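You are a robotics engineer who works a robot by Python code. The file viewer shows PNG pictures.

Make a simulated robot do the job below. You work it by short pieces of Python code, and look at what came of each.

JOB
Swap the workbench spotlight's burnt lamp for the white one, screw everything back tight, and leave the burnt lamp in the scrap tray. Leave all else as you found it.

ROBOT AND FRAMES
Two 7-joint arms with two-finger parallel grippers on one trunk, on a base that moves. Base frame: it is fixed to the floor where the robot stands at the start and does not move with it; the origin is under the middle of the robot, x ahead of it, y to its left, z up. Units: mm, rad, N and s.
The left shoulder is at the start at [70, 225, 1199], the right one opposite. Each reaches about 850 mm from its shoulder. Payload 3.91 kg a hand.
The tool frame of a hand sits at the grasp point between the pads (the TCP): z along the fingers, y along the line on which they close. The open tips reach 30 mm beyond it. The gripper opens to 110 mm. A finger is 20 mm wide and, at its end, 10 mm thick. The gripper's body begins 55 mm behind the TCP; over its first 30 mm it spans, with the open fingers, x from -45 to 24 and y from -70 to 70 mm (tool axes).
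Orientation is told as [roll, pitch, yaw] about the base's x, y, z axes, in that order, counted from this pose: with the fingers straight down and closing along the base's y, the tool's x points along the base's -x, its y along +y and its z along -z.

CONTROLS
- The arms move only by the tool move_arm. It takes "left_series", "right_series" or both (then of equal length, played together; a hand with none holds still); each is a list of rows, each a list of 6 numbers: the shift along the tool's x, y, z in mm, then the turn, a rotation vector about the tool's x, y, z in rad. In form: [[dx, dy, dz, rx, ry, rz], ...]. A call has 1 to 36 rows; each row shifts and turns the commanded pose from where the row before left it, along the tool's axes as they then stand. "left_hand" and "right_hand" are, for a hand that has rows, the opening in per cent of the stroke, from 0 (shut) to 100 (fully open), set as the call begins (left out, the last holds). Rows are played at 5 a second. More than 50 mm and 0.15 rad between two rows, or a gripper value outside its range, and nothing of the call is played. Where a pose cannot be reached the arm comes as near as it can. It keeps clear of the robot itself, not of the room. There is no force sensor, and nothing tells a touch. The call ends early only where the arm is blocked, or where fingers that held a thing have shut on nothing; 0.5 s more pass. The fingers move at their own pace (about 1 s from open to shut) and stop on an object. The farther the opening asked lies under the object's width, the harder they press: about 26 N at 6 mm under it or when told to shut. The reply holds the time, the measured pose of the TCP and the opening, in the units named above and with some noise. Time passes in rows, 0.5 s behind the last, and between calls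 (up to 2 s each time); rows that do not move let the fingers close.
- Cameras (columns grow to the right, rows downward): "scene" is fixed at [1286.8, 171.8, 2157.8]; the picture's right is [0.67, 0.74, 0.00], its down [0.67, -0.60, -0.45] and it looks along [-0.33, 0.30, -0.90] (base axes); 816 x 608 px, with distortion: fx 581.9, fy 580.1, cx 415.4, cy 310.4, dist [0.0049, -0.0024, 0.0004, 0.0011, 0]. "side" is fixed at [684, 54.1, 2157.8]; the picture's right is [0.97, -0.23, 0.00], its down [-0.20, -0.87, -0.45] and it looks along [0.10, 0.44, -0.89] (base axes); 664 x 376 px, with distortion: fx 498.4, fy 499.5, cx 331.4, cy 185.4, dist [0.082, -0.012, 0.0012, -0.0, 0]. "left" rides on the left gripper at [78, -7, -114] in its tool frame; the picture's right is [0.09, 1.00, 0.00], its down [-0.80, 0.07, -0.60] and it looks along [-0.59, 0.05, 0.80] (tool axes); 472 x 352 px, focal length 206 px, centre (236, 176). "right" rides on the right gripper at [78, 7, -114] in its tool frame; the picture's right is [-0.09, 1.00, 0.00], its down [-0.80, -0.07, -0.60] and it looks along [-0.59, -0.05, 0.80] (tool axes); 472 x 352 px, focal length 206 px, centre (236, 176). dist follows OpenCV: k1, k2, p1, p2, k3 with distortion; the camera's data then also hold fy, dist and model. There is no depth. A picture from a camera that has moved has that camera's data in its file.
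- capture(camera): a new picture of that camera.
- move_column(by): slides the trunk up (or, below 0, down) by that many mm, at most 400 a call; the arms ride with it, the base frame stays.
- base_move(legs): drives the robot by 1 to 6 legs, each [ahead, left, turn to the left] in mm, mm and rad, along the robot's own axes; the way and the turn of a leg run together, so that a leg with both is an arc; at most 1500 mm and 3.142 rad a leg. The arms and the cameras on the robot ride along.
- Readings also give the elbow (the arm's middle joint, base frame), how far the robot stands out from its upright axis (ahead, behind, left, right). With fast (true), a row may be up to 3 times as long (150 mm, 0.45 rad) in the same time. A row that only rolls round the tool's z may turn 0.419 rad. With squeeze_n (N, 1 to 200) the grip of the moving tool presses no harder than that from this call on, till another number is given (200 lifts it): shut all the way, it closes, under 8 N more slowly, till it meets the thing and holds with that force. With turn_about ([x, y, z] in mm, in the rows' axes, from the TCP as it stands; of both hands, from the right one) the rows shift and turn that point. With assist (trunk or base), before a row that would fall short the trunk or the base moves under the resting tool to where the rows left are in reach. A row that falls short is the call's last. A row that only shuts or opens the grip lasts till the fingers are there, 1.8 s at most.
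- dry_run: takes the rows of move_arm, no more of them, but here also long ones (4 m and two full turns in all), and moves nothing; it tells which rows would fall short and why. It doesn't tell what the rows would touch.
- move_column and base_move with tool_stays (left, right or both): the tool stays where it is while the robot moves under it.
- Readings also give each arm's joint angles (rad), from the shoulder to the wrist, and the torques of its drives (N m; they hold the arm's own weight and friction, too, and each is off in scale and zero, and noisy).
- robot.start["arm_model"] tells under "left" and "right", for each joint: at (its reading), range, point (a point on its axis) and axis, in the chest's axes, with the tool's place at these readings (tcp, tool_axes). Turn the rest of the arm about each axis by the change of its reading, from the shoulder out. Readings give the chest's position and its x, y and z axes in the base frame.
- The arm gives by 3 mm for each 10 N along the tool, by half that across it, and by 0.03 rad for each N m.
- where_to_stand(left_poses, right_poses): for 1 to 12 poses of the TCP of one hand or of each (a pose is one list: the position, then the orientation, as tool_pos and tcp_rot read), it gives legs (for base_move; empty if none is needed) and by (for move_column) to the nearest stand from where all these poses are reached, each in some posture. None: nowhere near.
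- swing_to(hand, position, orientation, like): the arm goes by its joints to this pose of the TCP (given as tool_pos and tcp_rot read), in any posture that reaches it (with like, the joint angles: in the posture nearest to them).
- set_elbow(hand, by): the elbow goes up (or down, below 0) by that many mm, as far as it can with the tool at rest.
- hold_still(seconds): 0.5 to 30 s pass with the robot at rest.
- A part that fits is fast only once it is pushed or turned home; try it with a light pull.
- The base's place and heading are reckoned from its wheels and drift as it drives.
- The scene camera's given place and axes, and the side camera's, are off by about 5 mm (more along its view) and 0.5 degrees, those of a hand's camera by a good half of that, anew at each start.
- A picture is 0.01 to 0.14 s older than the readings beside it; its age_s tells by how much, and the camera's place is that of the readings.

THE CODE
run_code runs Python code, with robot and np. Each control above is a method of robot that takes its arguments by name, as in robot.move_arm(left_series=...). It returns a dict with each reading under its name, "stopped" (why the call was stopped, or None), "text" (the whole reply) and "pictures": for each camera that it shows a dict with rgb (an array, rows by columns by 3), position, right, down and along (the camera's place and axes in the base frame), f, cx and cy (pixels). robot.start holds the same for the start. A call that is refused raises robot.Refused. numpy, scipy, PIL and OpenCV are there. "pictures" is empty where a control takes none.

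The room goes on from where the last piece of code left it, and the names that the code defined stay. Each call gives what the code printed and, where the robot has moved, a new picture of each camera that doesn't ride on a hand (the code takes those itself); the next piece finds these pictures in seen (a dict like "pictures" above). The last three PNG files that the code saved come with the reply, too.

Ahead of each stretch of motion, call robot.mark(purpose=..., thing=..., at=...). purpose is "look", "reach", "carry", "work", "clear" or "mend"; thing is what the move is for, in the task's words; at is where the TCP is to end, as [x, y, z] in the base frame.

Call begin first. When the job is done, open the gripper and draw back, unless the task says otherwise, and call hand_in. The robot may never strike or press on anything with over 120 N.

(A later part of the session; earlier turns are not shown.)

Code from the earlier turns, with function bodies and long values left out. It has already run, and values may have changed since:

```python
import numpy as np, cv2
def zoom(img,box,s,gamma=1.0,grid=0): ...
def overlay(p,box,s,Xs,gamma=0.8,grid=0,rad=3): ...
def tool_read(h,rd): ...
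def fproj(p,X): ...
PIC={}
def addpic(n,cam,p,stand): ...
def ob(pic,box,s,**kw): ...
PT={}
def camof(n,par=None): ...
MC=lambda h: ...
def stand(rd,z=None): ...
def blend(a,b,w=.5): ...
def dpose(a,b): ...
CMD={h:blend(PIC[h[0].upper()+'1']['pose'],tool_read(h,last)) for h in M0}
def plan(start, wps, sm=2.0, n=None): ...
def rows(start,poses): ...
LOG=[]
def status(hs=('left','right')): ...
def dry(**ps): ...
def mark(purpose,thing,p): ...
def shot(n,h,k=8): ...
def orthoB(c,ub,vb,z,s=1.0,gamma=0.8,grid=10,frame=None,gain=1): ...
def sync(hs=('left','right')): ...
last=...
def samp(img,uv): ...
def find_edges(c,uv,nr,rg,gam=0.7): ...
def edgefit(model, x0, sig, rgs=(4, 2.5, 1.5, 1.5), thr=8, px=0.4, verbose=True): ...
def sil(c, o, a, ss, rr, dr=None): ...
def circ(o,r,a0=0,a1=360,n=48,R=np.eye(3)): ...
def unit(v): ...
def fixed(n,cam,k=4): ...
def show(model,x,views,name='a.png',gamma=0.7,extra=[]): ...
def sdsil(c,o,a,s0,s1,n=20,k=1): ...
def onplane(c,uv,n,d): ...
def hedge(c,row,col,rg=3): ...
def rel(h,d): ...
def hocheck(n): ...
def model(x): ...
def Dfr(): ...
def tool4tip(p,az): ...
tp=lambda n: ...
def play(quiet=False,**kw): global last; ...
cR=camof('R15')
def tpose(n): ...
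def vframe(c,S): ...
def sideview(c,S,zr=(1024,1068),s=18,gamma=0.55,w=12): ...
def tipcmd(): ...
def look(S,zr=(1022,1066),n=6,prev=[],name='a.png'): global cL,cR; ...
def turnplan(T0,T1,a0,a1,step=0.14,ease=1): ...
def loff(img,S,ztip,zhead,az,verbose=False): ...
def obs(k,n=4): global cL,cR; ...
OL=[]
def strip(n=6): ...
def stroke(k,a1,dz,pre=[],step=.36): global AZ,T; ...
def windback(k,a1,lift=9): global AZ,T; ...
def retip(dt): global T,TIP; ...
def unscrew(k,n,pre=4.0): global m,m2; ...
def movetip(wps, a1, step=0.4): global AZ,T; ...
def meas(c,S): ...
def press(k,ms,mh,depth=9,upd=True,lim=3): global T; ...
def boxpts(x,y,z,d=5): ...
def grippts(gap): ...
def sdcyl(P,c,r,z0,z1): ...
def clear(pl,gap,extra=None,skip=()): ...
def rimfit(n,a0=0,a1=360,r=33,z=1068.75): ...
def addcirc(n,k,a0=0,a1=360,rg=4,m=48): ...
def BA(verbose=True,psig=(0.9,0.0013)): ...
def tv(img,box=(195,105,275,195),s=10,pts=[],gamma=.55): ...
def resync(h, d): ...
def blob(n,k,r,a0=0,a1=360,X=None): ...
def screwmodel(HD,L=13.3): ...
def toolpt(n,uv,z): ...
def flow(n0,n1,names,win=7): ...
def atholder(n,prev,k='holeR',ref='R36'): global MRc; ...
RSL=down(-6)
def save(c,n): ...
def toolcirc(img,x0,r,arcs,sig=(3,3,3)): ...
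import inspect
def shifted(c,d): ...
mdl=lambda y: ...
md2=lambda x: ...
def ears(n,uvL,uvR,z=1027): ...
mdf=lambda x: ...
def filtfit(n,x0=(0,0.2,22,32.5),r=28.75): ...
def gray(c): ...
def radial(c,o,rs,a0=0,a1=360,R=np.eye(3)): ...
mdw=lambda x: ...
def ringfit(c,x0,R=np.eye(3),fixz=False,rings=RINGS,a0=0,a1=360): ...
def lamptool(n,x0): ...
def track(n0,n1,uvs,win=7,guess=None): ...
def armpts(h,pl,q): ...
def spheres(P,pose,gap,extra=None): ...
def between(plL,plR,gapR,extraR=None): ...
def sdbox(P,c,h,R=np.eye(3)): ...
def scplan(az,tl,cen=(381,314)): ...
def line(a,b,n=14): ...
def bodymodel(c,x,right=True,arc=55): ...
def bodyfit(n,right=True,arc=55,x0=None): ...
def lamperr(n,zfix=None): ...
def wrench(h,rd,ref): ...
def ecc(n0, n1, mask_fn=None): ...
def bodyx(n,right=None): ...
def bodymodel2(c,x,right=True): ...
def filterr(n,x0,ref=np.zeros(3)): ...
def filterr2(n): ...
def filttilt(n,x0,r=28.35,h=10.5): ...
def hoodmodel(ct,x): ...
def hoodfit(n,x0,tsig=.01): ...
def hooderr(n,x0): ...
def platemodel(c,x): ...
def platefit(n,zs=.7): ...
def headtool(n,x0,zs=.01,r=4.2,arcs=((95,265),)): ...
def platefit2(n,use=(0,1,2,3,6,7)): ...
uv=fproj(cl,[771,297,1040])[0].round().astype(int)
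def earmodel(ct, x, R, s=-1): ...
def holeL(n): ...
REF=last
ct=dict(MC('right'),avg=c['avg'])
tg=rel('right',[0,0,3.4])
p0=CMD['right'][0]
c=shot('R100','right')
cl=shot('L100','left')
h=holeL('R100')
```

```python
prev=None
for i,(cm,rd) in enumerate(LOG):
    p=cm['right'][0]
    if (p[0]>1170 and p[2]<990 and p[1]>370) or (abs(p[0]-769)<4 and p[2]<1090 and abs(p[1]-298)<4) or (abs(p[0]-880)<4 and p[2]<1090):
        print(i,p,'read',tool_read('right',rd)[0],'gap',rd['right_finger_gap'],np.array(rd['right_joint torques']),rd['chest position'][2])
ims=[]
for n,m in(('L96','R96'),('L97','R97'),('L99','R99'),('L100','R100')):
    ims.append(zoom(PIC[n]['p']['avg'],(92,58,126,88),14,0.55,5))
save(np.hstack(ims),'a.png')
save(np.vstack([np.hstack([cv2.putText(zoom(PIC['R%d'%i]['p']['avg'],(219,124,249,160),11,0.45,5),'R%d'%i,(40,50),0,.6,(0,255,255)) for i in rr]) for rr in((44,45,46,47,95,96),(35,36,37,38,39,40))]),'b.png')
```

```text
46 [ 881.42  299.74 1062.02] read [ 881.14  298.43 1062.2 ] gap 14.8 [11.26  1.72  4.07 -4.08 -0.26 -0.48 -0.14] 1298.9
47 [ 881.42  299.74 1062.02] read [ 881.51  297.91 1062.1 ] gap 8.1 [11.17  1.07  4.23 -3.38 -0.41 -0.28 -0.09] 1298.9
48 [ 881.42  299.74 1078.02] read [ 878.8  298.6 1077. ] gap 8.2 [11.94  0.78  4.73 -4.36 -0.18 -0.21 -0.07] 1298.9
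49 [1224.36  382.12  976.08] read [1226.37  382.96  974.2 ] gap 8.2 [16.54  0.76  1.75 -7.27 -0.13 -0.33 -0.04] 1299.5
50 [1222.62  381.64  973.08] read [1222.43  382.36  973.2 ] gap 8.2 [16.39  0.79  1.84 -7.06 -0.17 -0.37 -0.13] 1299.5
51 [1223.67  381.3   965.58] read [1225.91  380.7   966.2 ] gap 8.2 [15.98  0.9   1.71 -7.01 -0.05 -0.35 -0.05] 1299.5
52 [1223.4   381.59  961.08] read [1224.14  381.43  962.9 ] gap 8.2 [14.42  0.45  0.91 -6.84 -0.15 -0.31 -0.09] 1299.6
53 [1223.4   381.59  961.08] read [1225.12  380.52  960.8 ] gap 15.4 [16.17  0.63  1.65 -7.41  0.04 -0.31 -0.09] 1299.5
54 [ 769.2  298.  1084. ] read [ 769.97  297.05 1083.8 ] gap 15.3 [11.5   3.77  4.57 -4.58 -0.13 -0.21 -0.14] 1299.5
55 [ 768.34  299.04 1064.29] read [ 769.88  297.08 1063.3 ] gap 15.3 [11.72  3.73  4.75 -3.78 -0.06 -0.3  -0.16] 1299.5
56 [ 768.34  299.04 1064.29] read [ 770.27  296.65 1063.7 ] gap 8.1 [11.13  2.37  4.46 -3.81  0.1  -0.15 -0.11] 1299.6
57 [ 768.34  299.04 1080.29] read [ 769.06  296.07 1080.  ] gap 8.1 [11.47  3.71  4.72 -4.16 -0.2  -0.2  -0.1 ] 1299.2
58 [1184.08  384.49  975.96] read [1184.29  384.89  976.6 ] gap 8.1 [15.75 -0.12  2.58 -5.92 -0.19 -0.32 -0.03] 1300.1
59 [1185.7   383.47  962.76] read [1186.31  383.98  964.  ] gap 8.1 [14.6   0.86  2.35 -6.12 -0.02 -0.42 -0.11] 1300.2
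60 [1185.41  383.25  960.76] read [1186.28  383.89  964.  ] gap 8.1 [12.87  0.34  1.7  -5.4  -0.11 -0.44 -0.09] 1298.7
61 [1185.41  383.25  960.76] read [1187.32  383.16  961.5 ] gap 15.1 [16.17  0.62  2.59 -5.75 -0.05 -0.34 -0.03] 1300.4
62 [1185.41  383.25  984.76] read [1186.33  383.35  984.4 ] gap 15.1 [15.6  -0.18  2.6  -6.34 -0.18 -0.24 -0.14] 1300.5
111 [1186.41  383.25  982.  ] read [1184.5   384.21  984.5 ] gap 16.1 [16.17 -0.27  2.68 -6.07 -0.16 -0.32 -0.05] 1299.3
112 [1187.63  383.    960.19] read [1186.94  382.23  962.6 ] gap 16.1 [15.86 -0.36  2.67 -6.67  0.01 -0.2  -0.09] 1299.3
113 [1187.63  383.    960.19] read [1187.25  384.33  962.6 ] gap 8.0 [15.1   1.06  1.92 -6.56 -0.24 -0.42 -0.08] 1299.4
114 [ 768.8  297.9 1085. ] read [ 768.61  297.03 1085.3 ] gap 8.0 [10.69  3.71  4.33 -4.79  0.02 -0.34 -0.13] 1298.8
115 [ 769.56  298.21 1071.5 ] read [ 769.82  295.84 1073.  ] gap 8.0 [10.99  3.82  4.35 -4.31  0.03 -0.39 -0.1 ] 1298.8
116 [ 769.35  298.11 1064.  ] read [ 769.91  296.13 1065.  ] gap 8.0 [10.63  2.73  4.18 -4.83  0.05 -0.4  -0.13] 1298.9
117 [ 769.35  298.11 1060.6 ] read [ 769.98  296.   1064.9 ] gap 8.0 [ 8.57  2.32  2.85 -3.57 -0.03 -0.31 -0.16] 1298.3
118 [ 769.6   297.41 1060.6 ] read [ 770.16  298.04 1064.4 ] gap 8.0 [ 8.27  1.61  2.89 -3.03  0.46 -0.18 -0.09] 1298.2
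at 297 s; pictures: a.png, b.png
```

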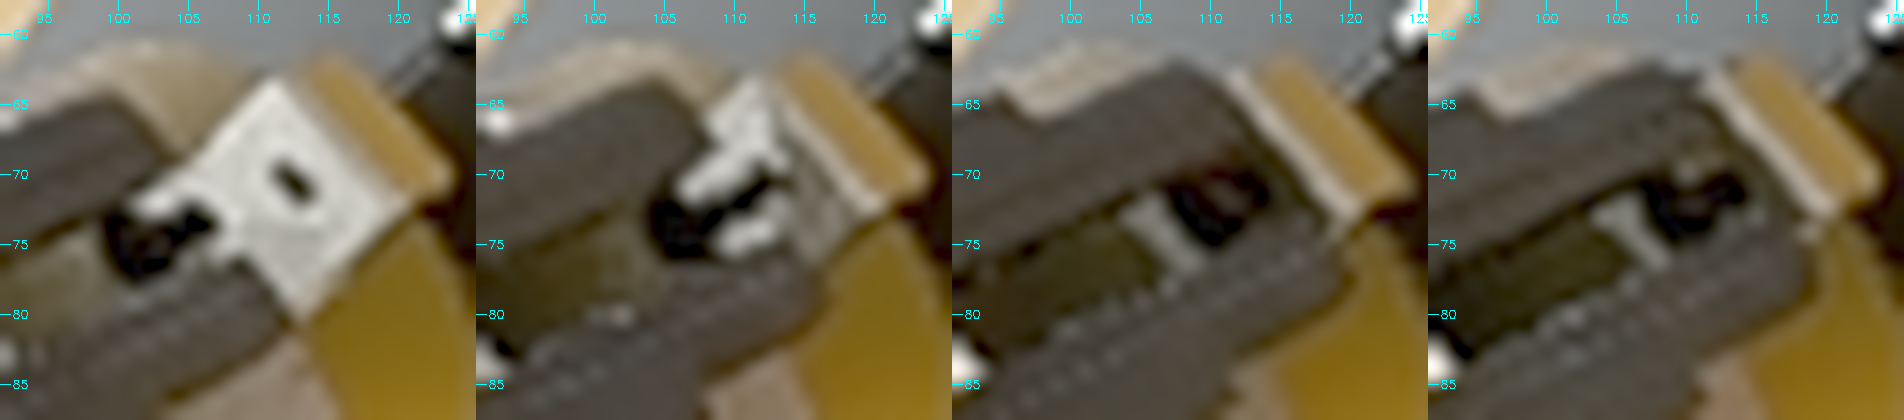

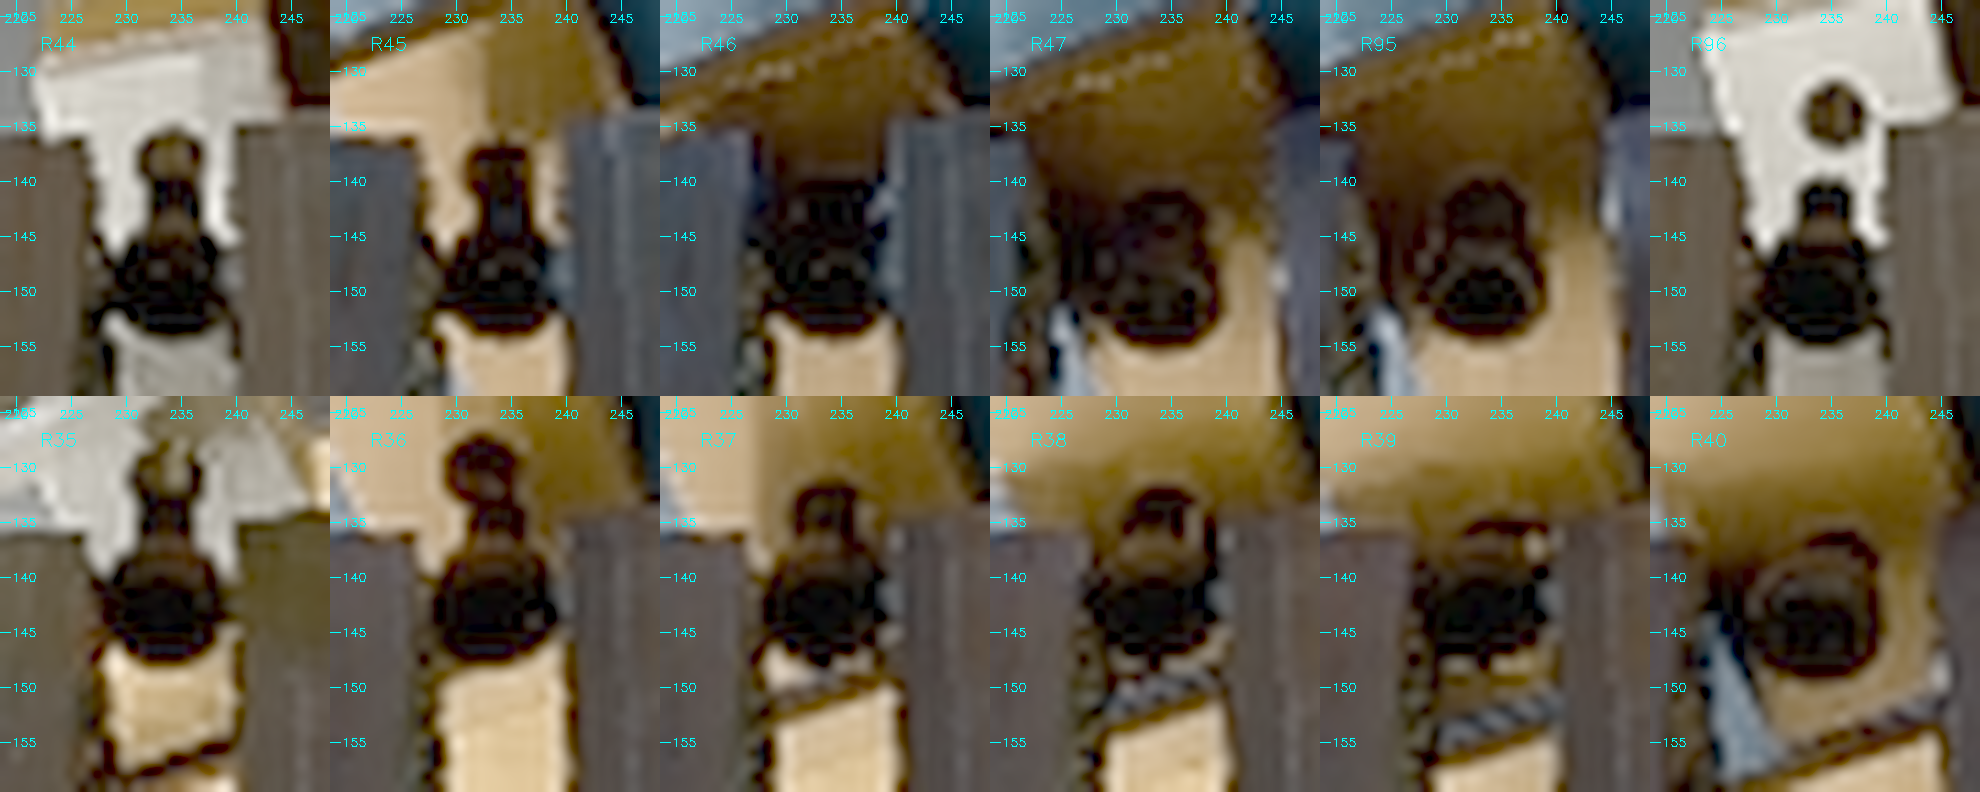

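```python
p0=CMD['right'][0].copy()
play(right=[(p0+[0,0,1.5],RSL),(p0+[-.1,0,2.2],RSL),(p0+[-.25,0,2.2],RSL),(p0+[-.4,0,2.2],RSL)])
c=shot('R101','right');print('force on hand',wrench('right',last,REF))
h=holeL('R101');headtool('R101',[-.9,.1,25.3],arcs=((130,230),))
EP=[(231,127),(243,124),(225,128)]
print([(n,(track('R100',n,EP,4)-EP).mean(0).round(2)) for n in('R42','R43','R98','R99','R101')])
save(np.hstack([zoom(PIC[n]['p']['avg'],(215,120,255,164),16,.4,5) for n in('R99','R100','R101')]),'a.png')
```

```text
right cmd [ 769.2   297.41 1062.8 ] read-cmd [ 0.84  0.55  1.7  -1.2  -1.88 -0.26] gap 8.0 
   q [ 2.06  0.19 -1.98  1.86 -1.14  0.37 -1.72] tau [ 9.81  2.41  3.84 -3.08  0.23 -0.14 -0.08] elbow [ 999.  139. 1434.] chest z 1298.0
   [' [4.712, -1.396]']
R101 cam-cmd [ 0.48 -0.73  1.84 -2.44 -0.05  0.69] read-cmd [ 0.84  0.55  1.7  -1.2  -1.88 -0.26]
force on hand [ 1.87  1.79  3.51 -0.13  0.19  0.02]
R101 hole by plate [ 0.37 -0.1  34.62]
R101 fit [-0.88  0.14 25.3 ] sd [0.08 0.14 0.01] mad px 0.07
[('R42', array([0.62, 2.09])), ('R43', array([0.7 , 1.47])), ('R98', array([0.46, 0.86])), ('R99', array([0.12, 1.25])), ('R101', array([0.19, 0.02]))]
at 298 s; pictures: scene, side, a.png
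```

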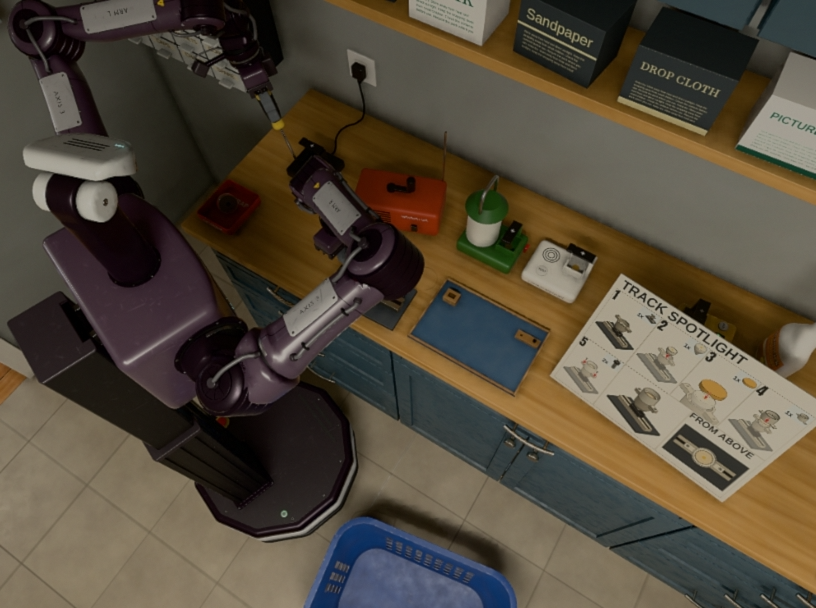

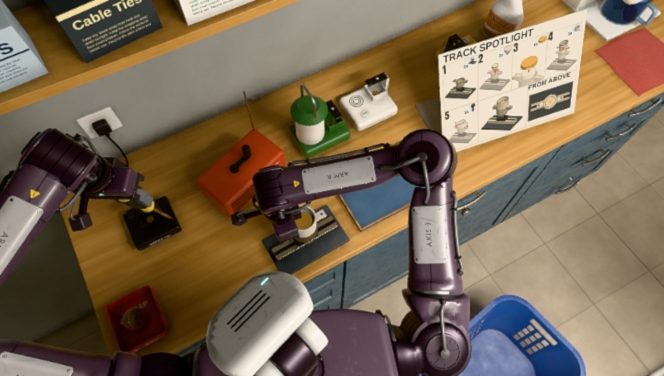

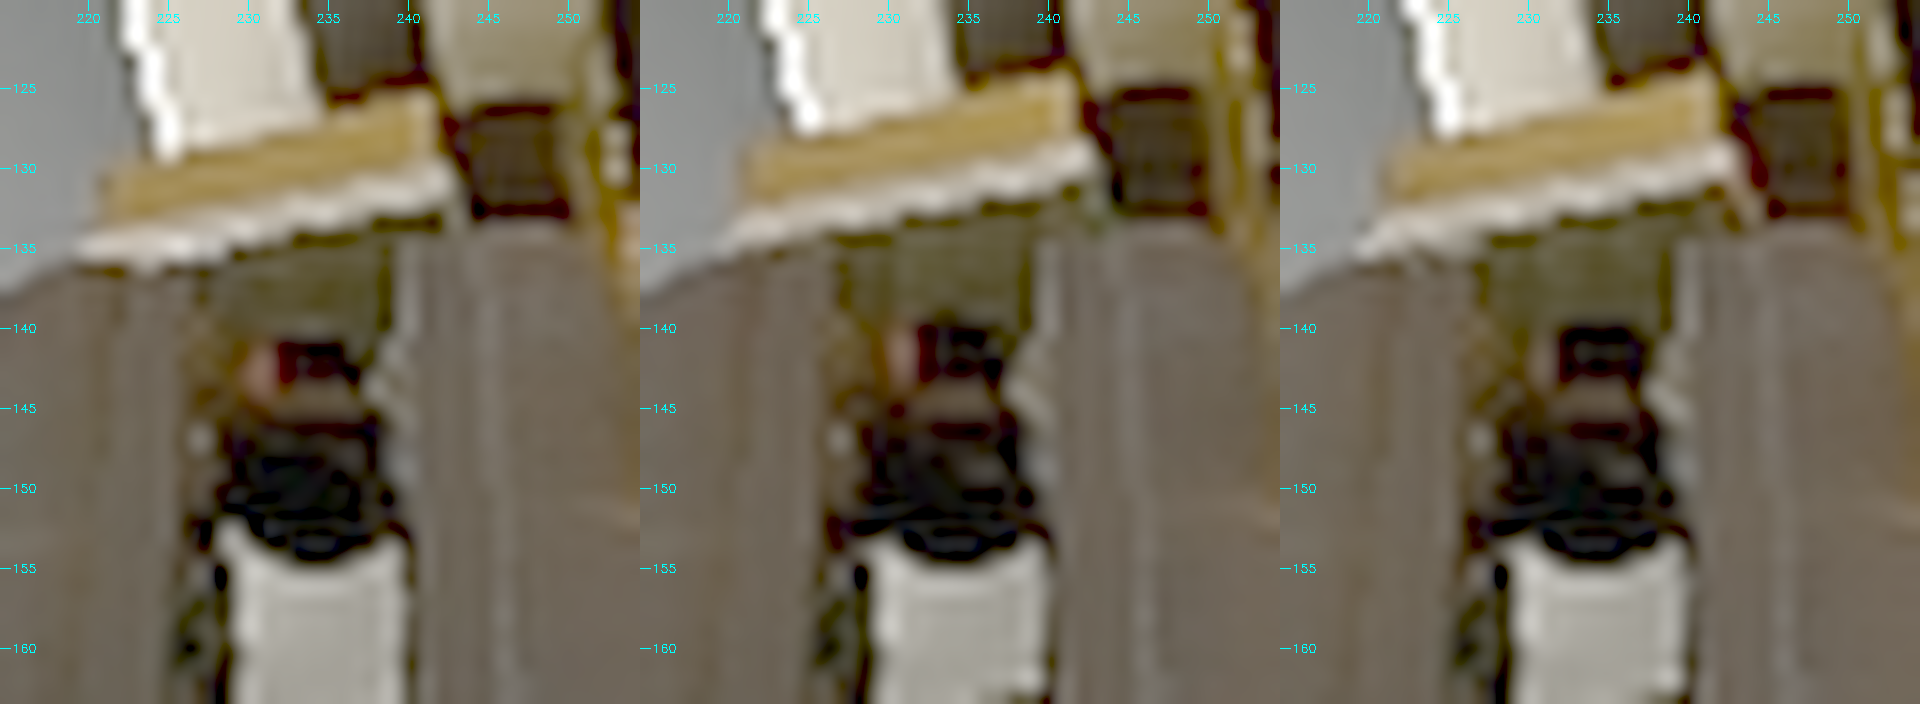

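```python
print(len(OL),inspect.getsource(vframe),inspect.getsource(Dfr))
ims=[]
for k in('screwL','screwR'):
    for cc in(dict(cR,avg=PIC['R15']['p']['avg']),OL[-1][0]):
        ims.append(orthoB(cc,(-13,13),(1014,1048),0,19,0.55,2,vframe(cc,PT[k])))
save(np.hstack(ims),'a.png');print(cR['position'])
save(zoom(OL[-1][0]['avg'],(100,40,372,200),7,0.7,20),'b.png')
```

```text
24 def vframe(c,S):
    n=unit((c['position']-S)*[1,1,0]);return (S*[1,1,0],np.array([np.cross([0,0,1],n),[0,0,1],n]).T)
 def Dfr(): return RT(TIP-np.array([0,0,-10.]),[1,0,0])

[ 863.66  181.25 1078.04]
at 298 s; pictures: a.png, b.png
```

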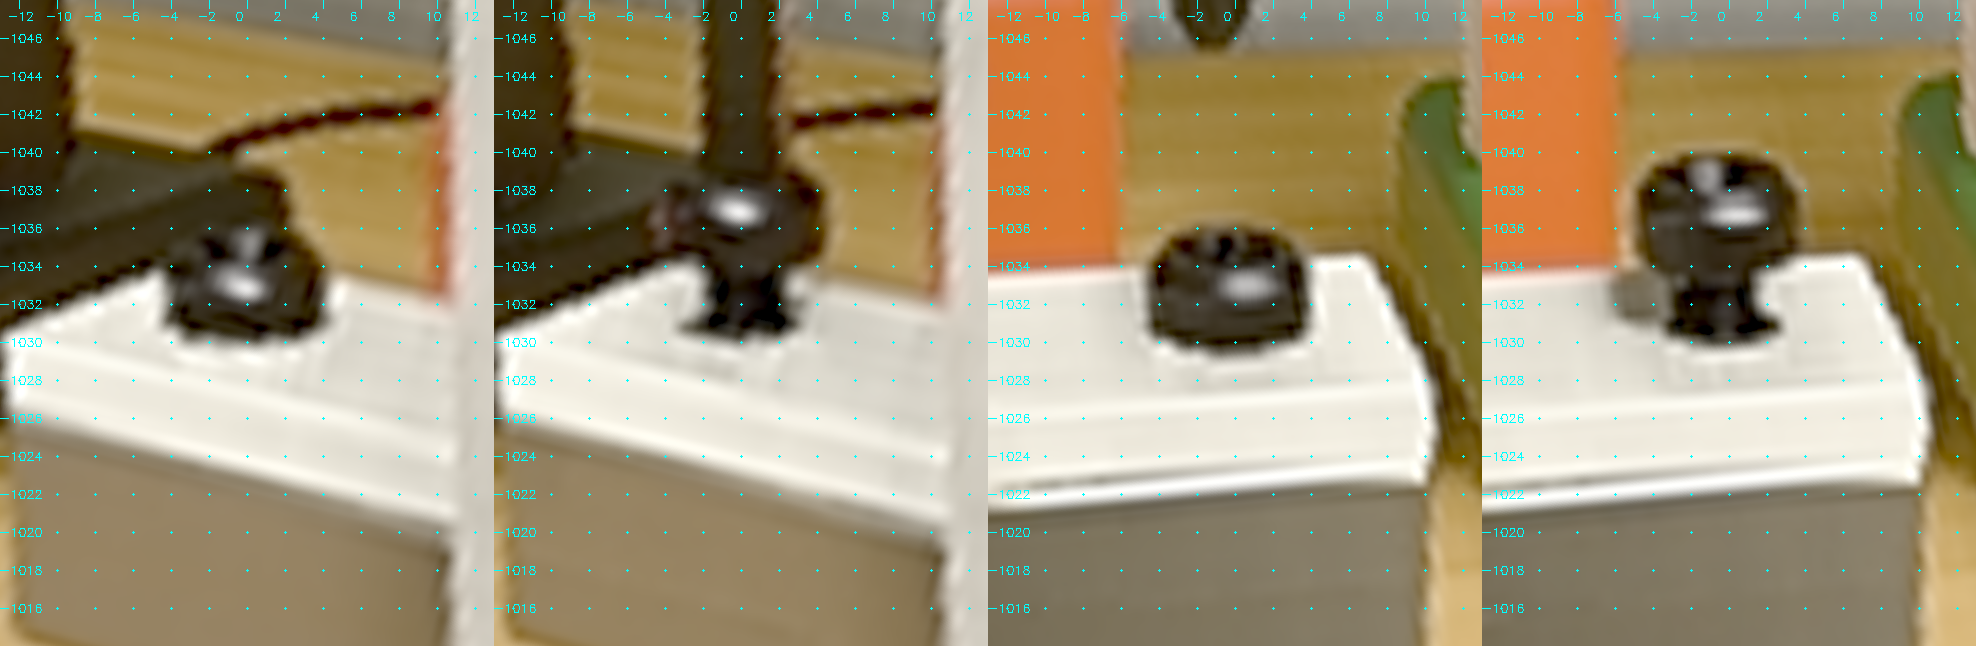

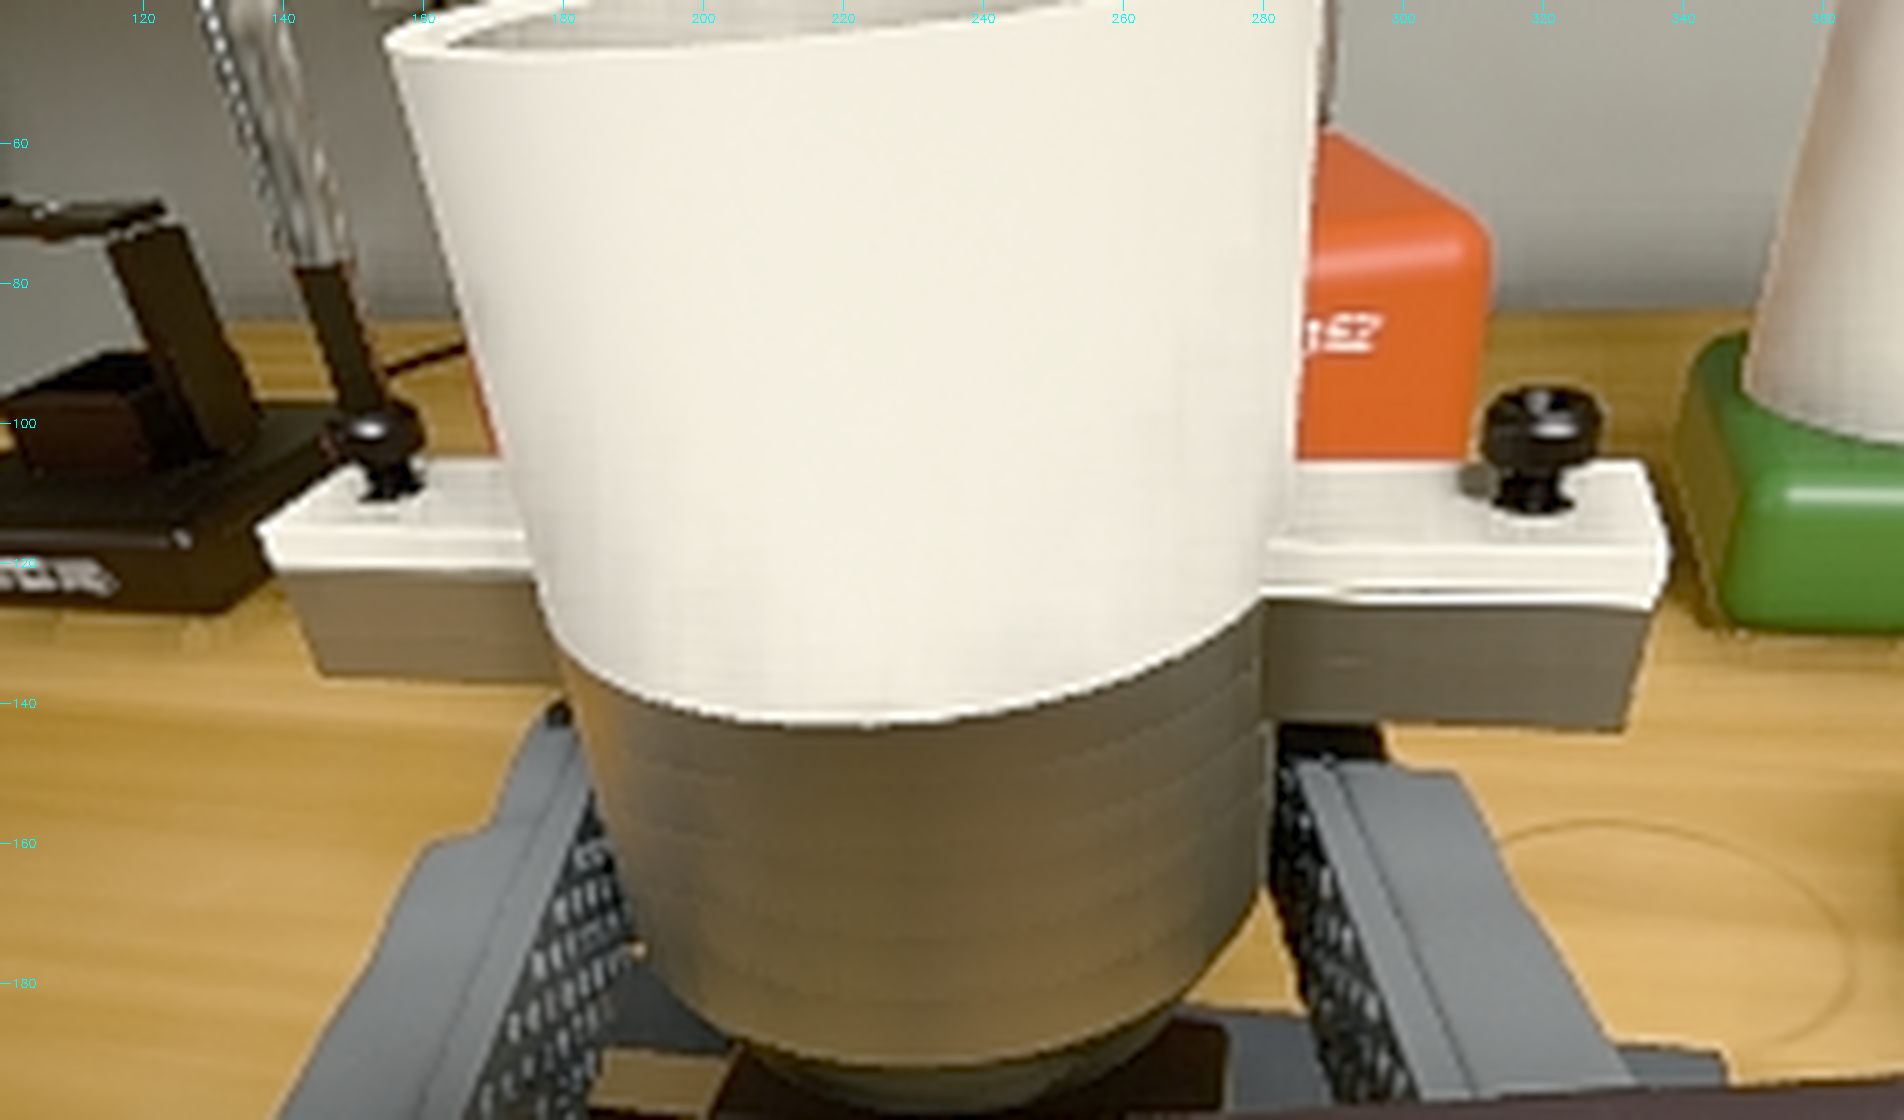

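```python
play(right=[(np.array([769.5,297.45,1064.2]),RSL),(np.array([769.75,297.45,1065.4]),RSL)])
c=shot('R102','right');print('force on hand',wrench('right',last,REF))
h=holeL('R102');headtool('R102',[-.9,.1,25.3],arcs=((130,230),))
print([(n,(track('R100',n,EP,4)-EP).mean(0).round(2)) for n in('R101','R102')])
save(np.hstack([zoom(PIC[n]['p']['avg'],(215,120,255,164),16,.4,5) for n in('R100','R101','R102')]),'a.png')
```

```text
right cmd [ 769.75  297.45 1065.4 ] read-cmd [-0.76 -0.21  1.2  -6.07 -0.38  2.74] gap 8.0 
   q [ 2.06  0.19 -1.98  1.86 -1.14  0.37 -1.72] tau [11.63  3.69  4.66 -3.98 -0.13 -0.26 -0.11] elbow [ 999.  139. 1434.] chest z 1298.0
   [' [4.712, -1.396]']
R102 cam-cmd [-0.74 -0.64  0.07 -4.27  1.18  0.33] read-cmd [-0.76 -0.21  1.2  -6.07 -0.38  2.74]
force on hand [-0.09  1.37 -1.82 -0.1   0.09 -0.01]
R102 hole by plate [-0.61 -0.04 35.31]
R102 fit [-0.87  0.08 25.3 ] sd [0.08 0.14 0.01] mad px 0.1
[('R101', array([0.19, 0.02])), ('R102', array([0.7 , 1.08]))]
at 299 s; pictures: scene, side, a.png
```

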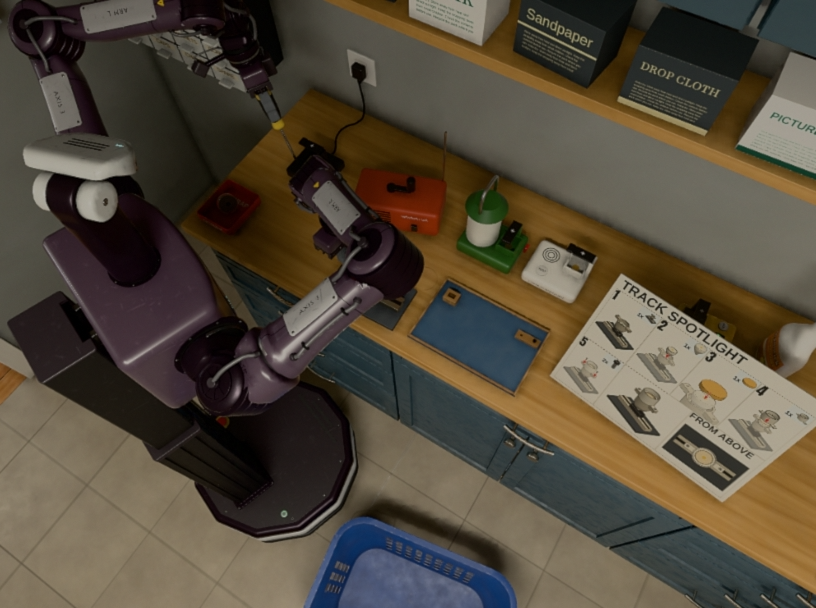

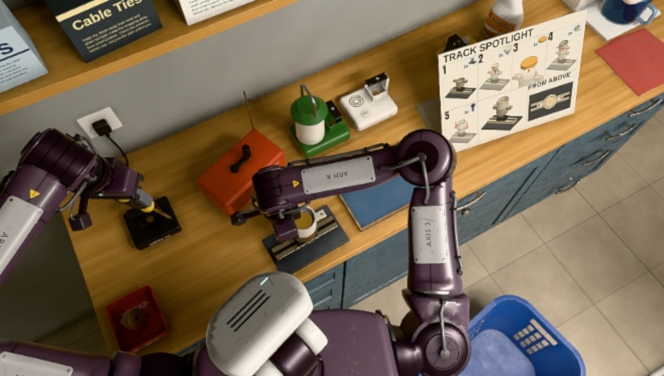

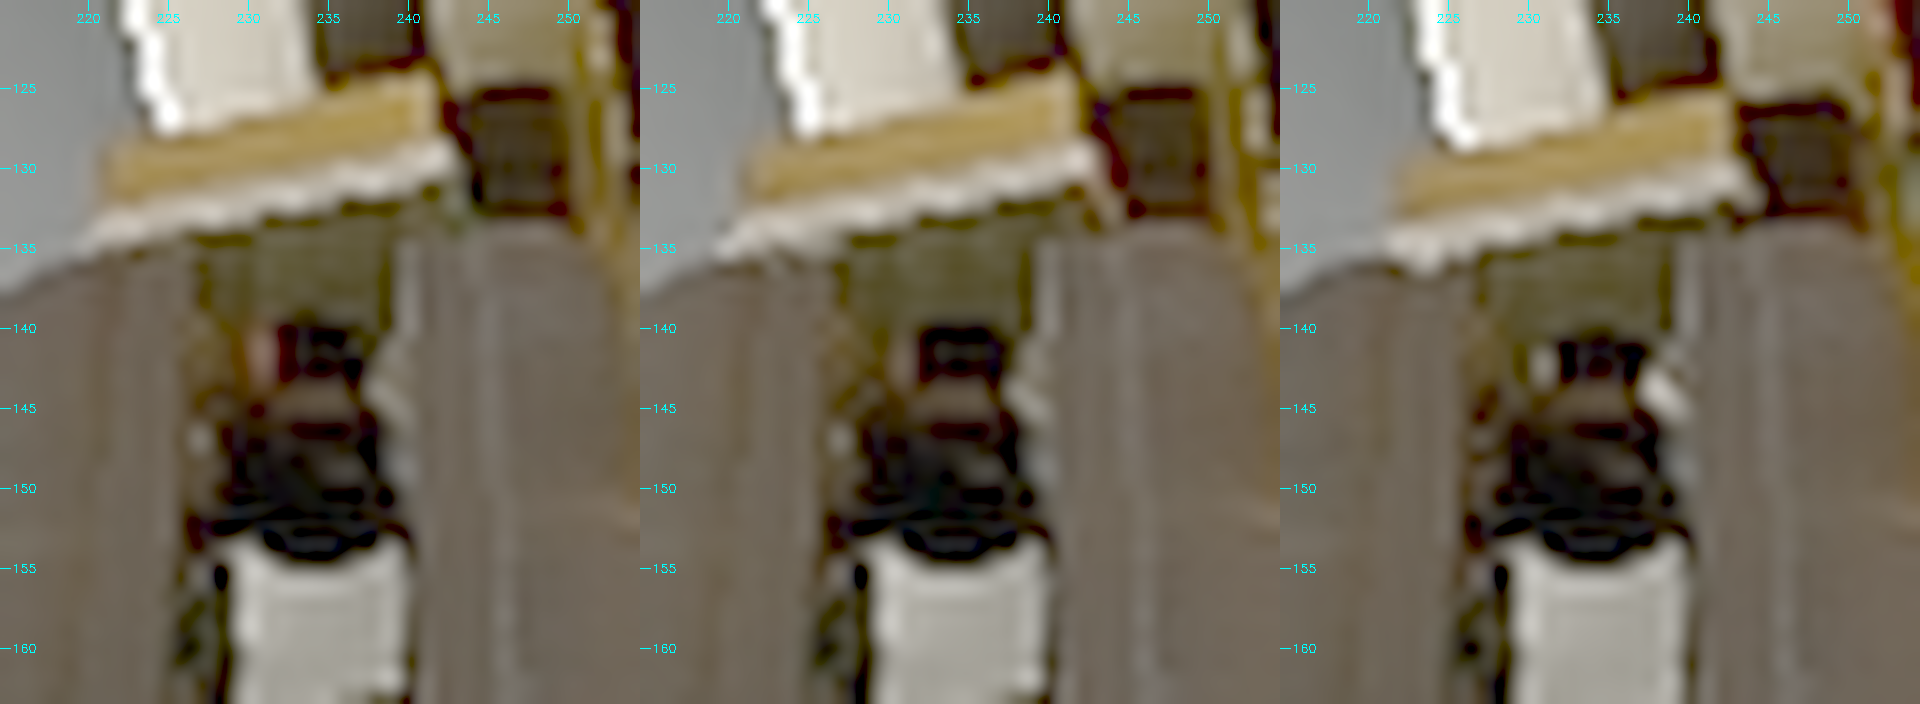

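```python
p0=CMD['right'][0].copy()
play(right=[(p0+[.55,-.45,0],RSL)])
c=shot('R103','right');print('force on hand',wrench('right',last,REF))
h=holeL('R103');headtool('R103',[-.9,.1,25.3],arcs=((130,230),))
print([(n,(track('R100',n,EP,4)-EP).mean(0).round(2)) for n in('R42','R43','R102','R103')])
save(np.hstack([zoom(PIC[n]['p']['avg'],(215,120,255,164),16,.4,5) for n in('R43','R102','R103')]),'a.png')
```

```text
right cmd [ 770.3  297.  1065.4] read-cmd [ 0.7  -1.4   1.   -6.07 -0.38  2.74] gap 8.0 
   q [ 2.06  0.19 -1.98  1.87 -1.14  0.37 -1.72] tau [11.46  3.64  4.56 -4.16 -0.1  -0.37 -0.09] elbow [1000.  140. 1434.] chest z 1298.0
   [' [4.712, -1.396]']
R103 cam-cmd [-0.84 -0.62  0.71 -4.67  0.77  0.95] read-cmd [ 0.7  -1.4   1.   -6.07 -0.38  2.74]
force on hand [ 0.06  0.74 -1.17 -0.09  0.13  0.01]
R103 hole by plate [ 0.38  0.7  36.06]
R103 fit [-0.87  0.04 25.3 ] sd [0.08 0.14 0.01] mad px 0.08
[('R42', array([0.62, 2.09])), ('R43', array([0.7 , 1.47])), ('R102', array([0.7 , 1.08])), ('R103', array([ 1.31, -0.6 ]))]
at 300 s; pictures: scene, side, a.png
```

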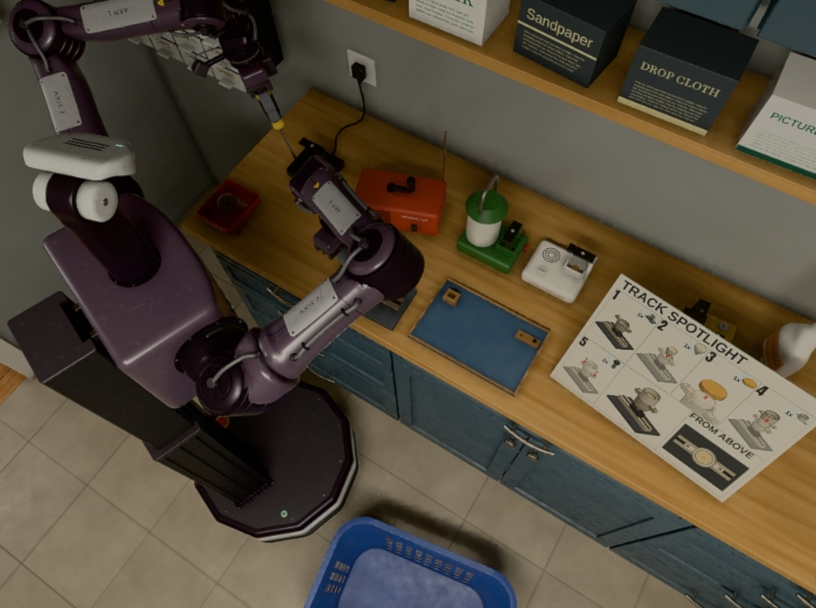

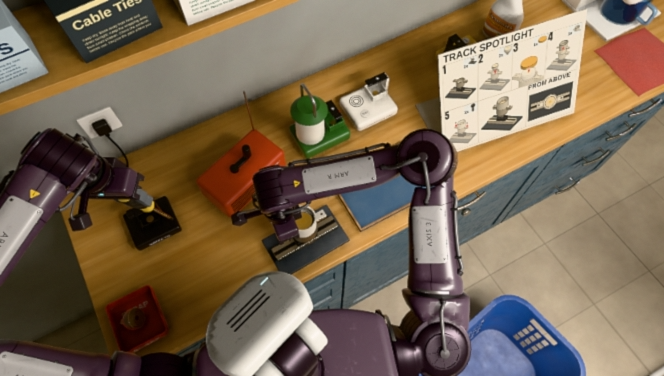

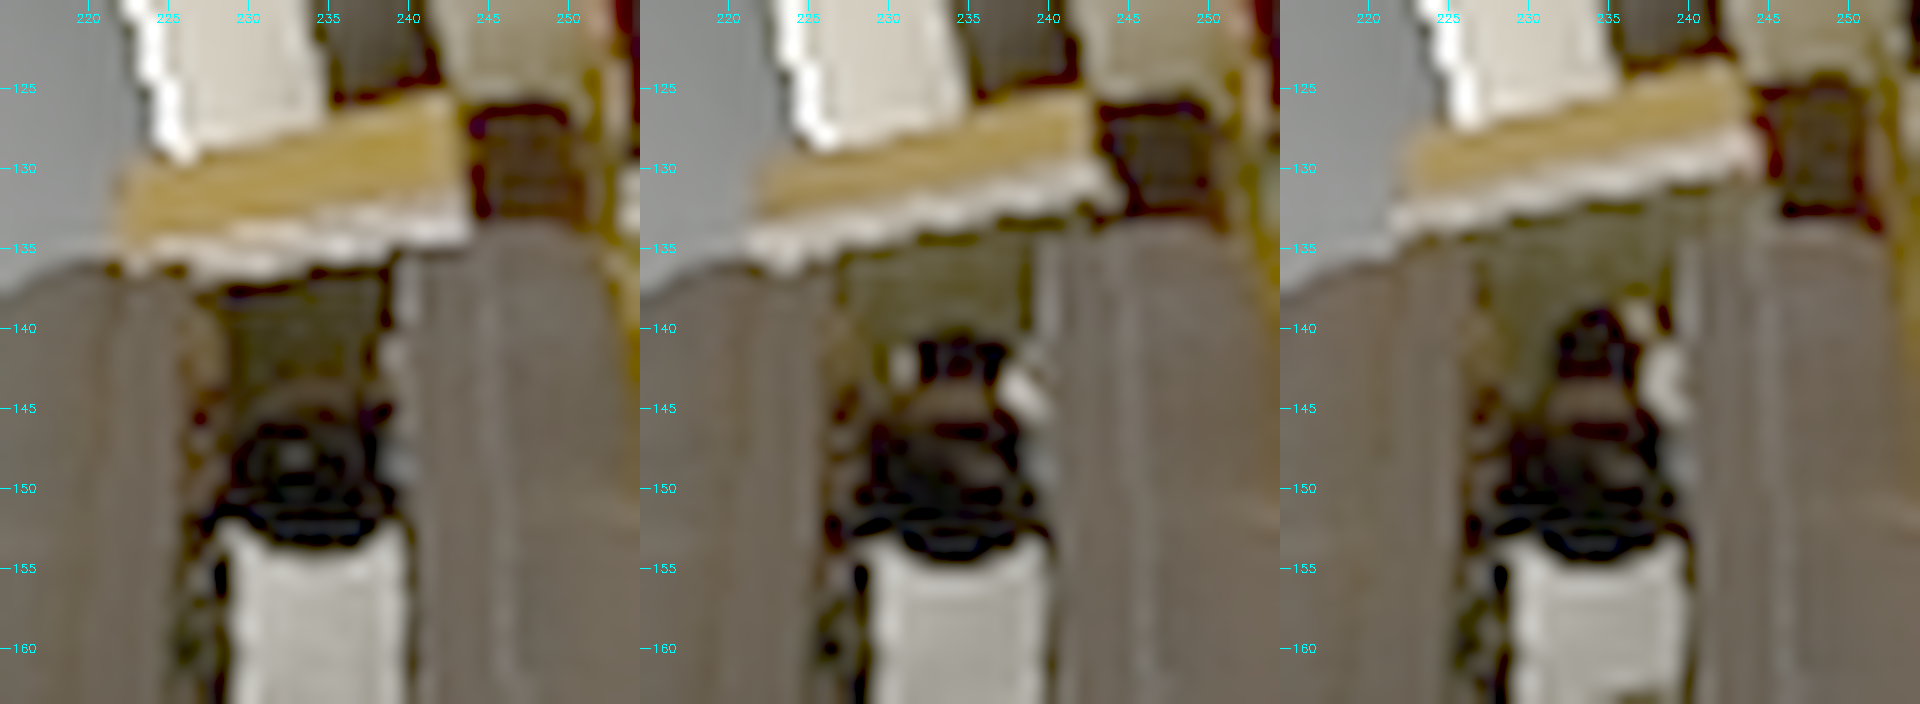

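```python
p0=CMD['right'][0].copy()
play(right=[(p0+[-.05,0,-z],RSL) for z in(.8,1.8,2.8,3.8,4.6)])
c=shot('R104','right');cl=shot('L104','left');print('force on hand',wrench('right',last,REF))
h=holeL('R104');headtool('R104',[-.9,.1,25.3],arcs=((130,230),))
print([(n,(track('R100',n,EP,4)-EP).mean(0).round(2)) for n in('R42','R43','R103','R104')])
save(np.hstack([zoom(PIC[n]['p']['avg'],(215,120,255,164),16,.4,5) for n in('R43','R103','R104')]),'a.png')
```

```text
right cmd [ 770.25  297.   1060.8 ] read-cmd [ 0.4  -0.15  2.7  -4.19 -1.57  1.74] gap 8.1 
   q [ 2.05  0.19 -1.98  1.86 -1.13  0.36 -1.71] tau [11.18  2.15  4.84 -3.32  0.24 -0.07 -0.05] elbow [1000.  143. 1430.] chest z 1298.5
   [' [4.712, -1.396]']
R104 cam-cmd [ 0.    0.85  0.64 -3.32  0.07  0.49] read-cmd [ 0.4  -0.15  2.7  -4.19 -1.57  1.74]
L104 cam-cmd [ 1.6  -0.3  -1.58 -5.48  0.14  0.42] read-cmd [ 2.    0.59 -0.01 -5.59 -0.87 -0.84]
force on hand [ 2.69  2.27 -0.09 -0.14  0.36  0.05]
R104 hole by plate [ 0.98  0.27 31.45]
R104 fit [-0.68  0.06 25.3 ] sd [0.08 0.14 0.01] mad px 0.09
[('R42', array([0.62, 2.09])), ('R43', array([0.7 , 1.47])), ('R103', array([ 1.31, -0.6 ])), ('R104', array([0.73, 0.96]))]
at 301 s; pictures: scene, side, a.png
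```

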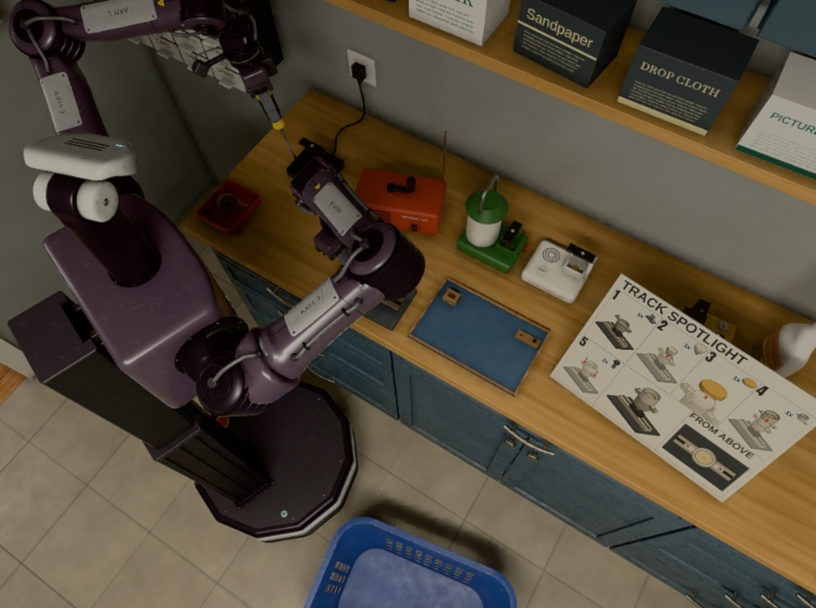

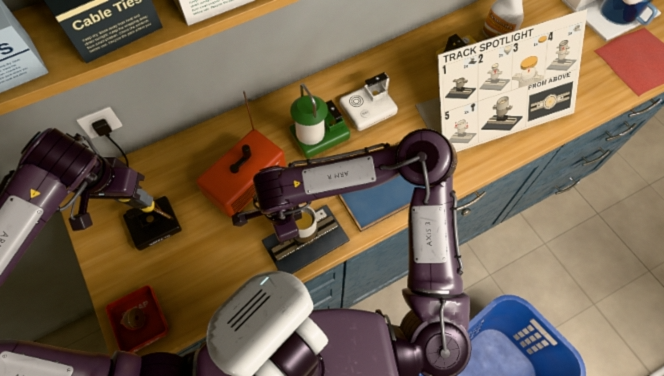

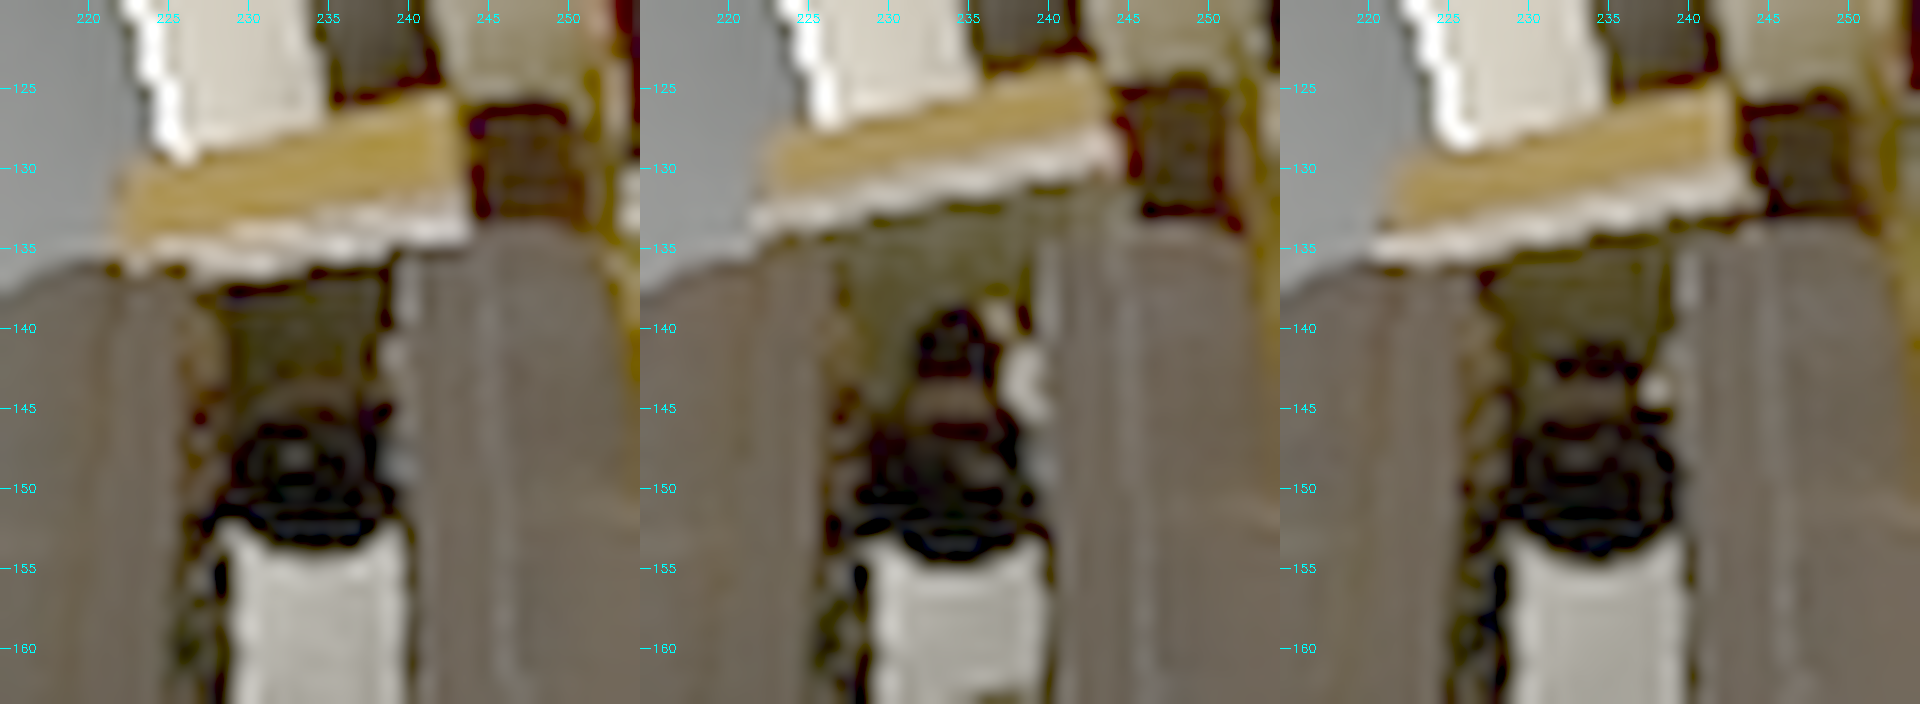

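```python
mark('clear','first screw',(769.5,297.6,1125))
play(right=[CMD['right']],right_gap=15.5)
c=shot('R105','right');h=holeL('R105');headtool('R105',[-.9,.1,25.3],arcs=((100,260),))
play(right=plan(CMD['right'],[((769.8,297.4,1072),RSL,5),((769.4,297.8,1084),RSL,10)],1.2))
c=shot('R106','right');cl=shot('L106','left')
for n in('R41','R106'):
    h=holeL(n);x,_,_=headtool(n,[h[0],h[1],h[2]-7.5],arcs=((100,260),));print('   head - hole',x-h)
save(np.hstack([zoom(PIC[n]['p']['avg'],(215,116,255,160),12,.5,5) for n in('R42','R105','R41','R106')]),'a.png')
```

```text
right cmd [ 770.25  297.   1060.8 ] read-cmd [-0.82  0.31  0.4  -4.19 -1.57  1.74] gap 15.3 
   q [ 2.05  0.18 -1.98  1.86 -1.13  0.36 -1.72] tau [11.02  3.52  4.25 -4.15 -0.23 -0.24 -0.06] elbow [1001.  140. 1426.] chest z 1298.6
   [' [4.712, -1.396]']
R105 cam-cmd [ 0.07  0.23  0.84 -3.58 -1.13  0.65] read-cmd [-0.82  0.31  0.4  -4.19 -1.57  1.74]
R105 hole by plate [ 0.13 -0.07 31.79]
R105 fit [-1.36 -0.17 25.3 ] sd [0.09 0.09 0.01] mad px 0.09
right cmd [ 769.4  297.8 1084. ] read-cmd [ 0.86 -0.84  1.2  -6.17 -1.37  1.73] gap 15.2 
   q [ 2.09  0.2  -1.95  1.86 -1.17  0.41 -1.72] tau [11.35  2.79  4.51 -5.08 -0.2  -0.22 -0.07] elbow [ 999.  138. 1439.] chest z 1298.5
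   [' [4.712, -1.396]']
R106 cam-cmd [-0.19 -0.66  0.9  -6.08 -0.08  0.67] read-cmd [ 0.86 -0.84  1.2  -6.17 -1.37  1.73]
L106 cam-cmd [ 1.24 -0.56 -1.53 -5.24 -0.41  0.59] read-cmd [ 1.59  0.29  0.09 -5.32 -2.25  0.03]
R41 hole by plate [-0.41  0.65 52.42]
R41 fit [-1.1   0.91 44.92] sd [0.09 0.1  0.01] mad px 0.0
   head - hole [-0.69  0.26 -7.5 ]
R106 hole by plate [-0.04 -0.16 54.86]
R106 fit [-1.13 -0.08 47.36] sd [0.1  0.1  0.01] mad px 0.1
   head - hole [-1.09  0.08 -7.5 ]
at 304 s; pictures: scene, side, a.png
```

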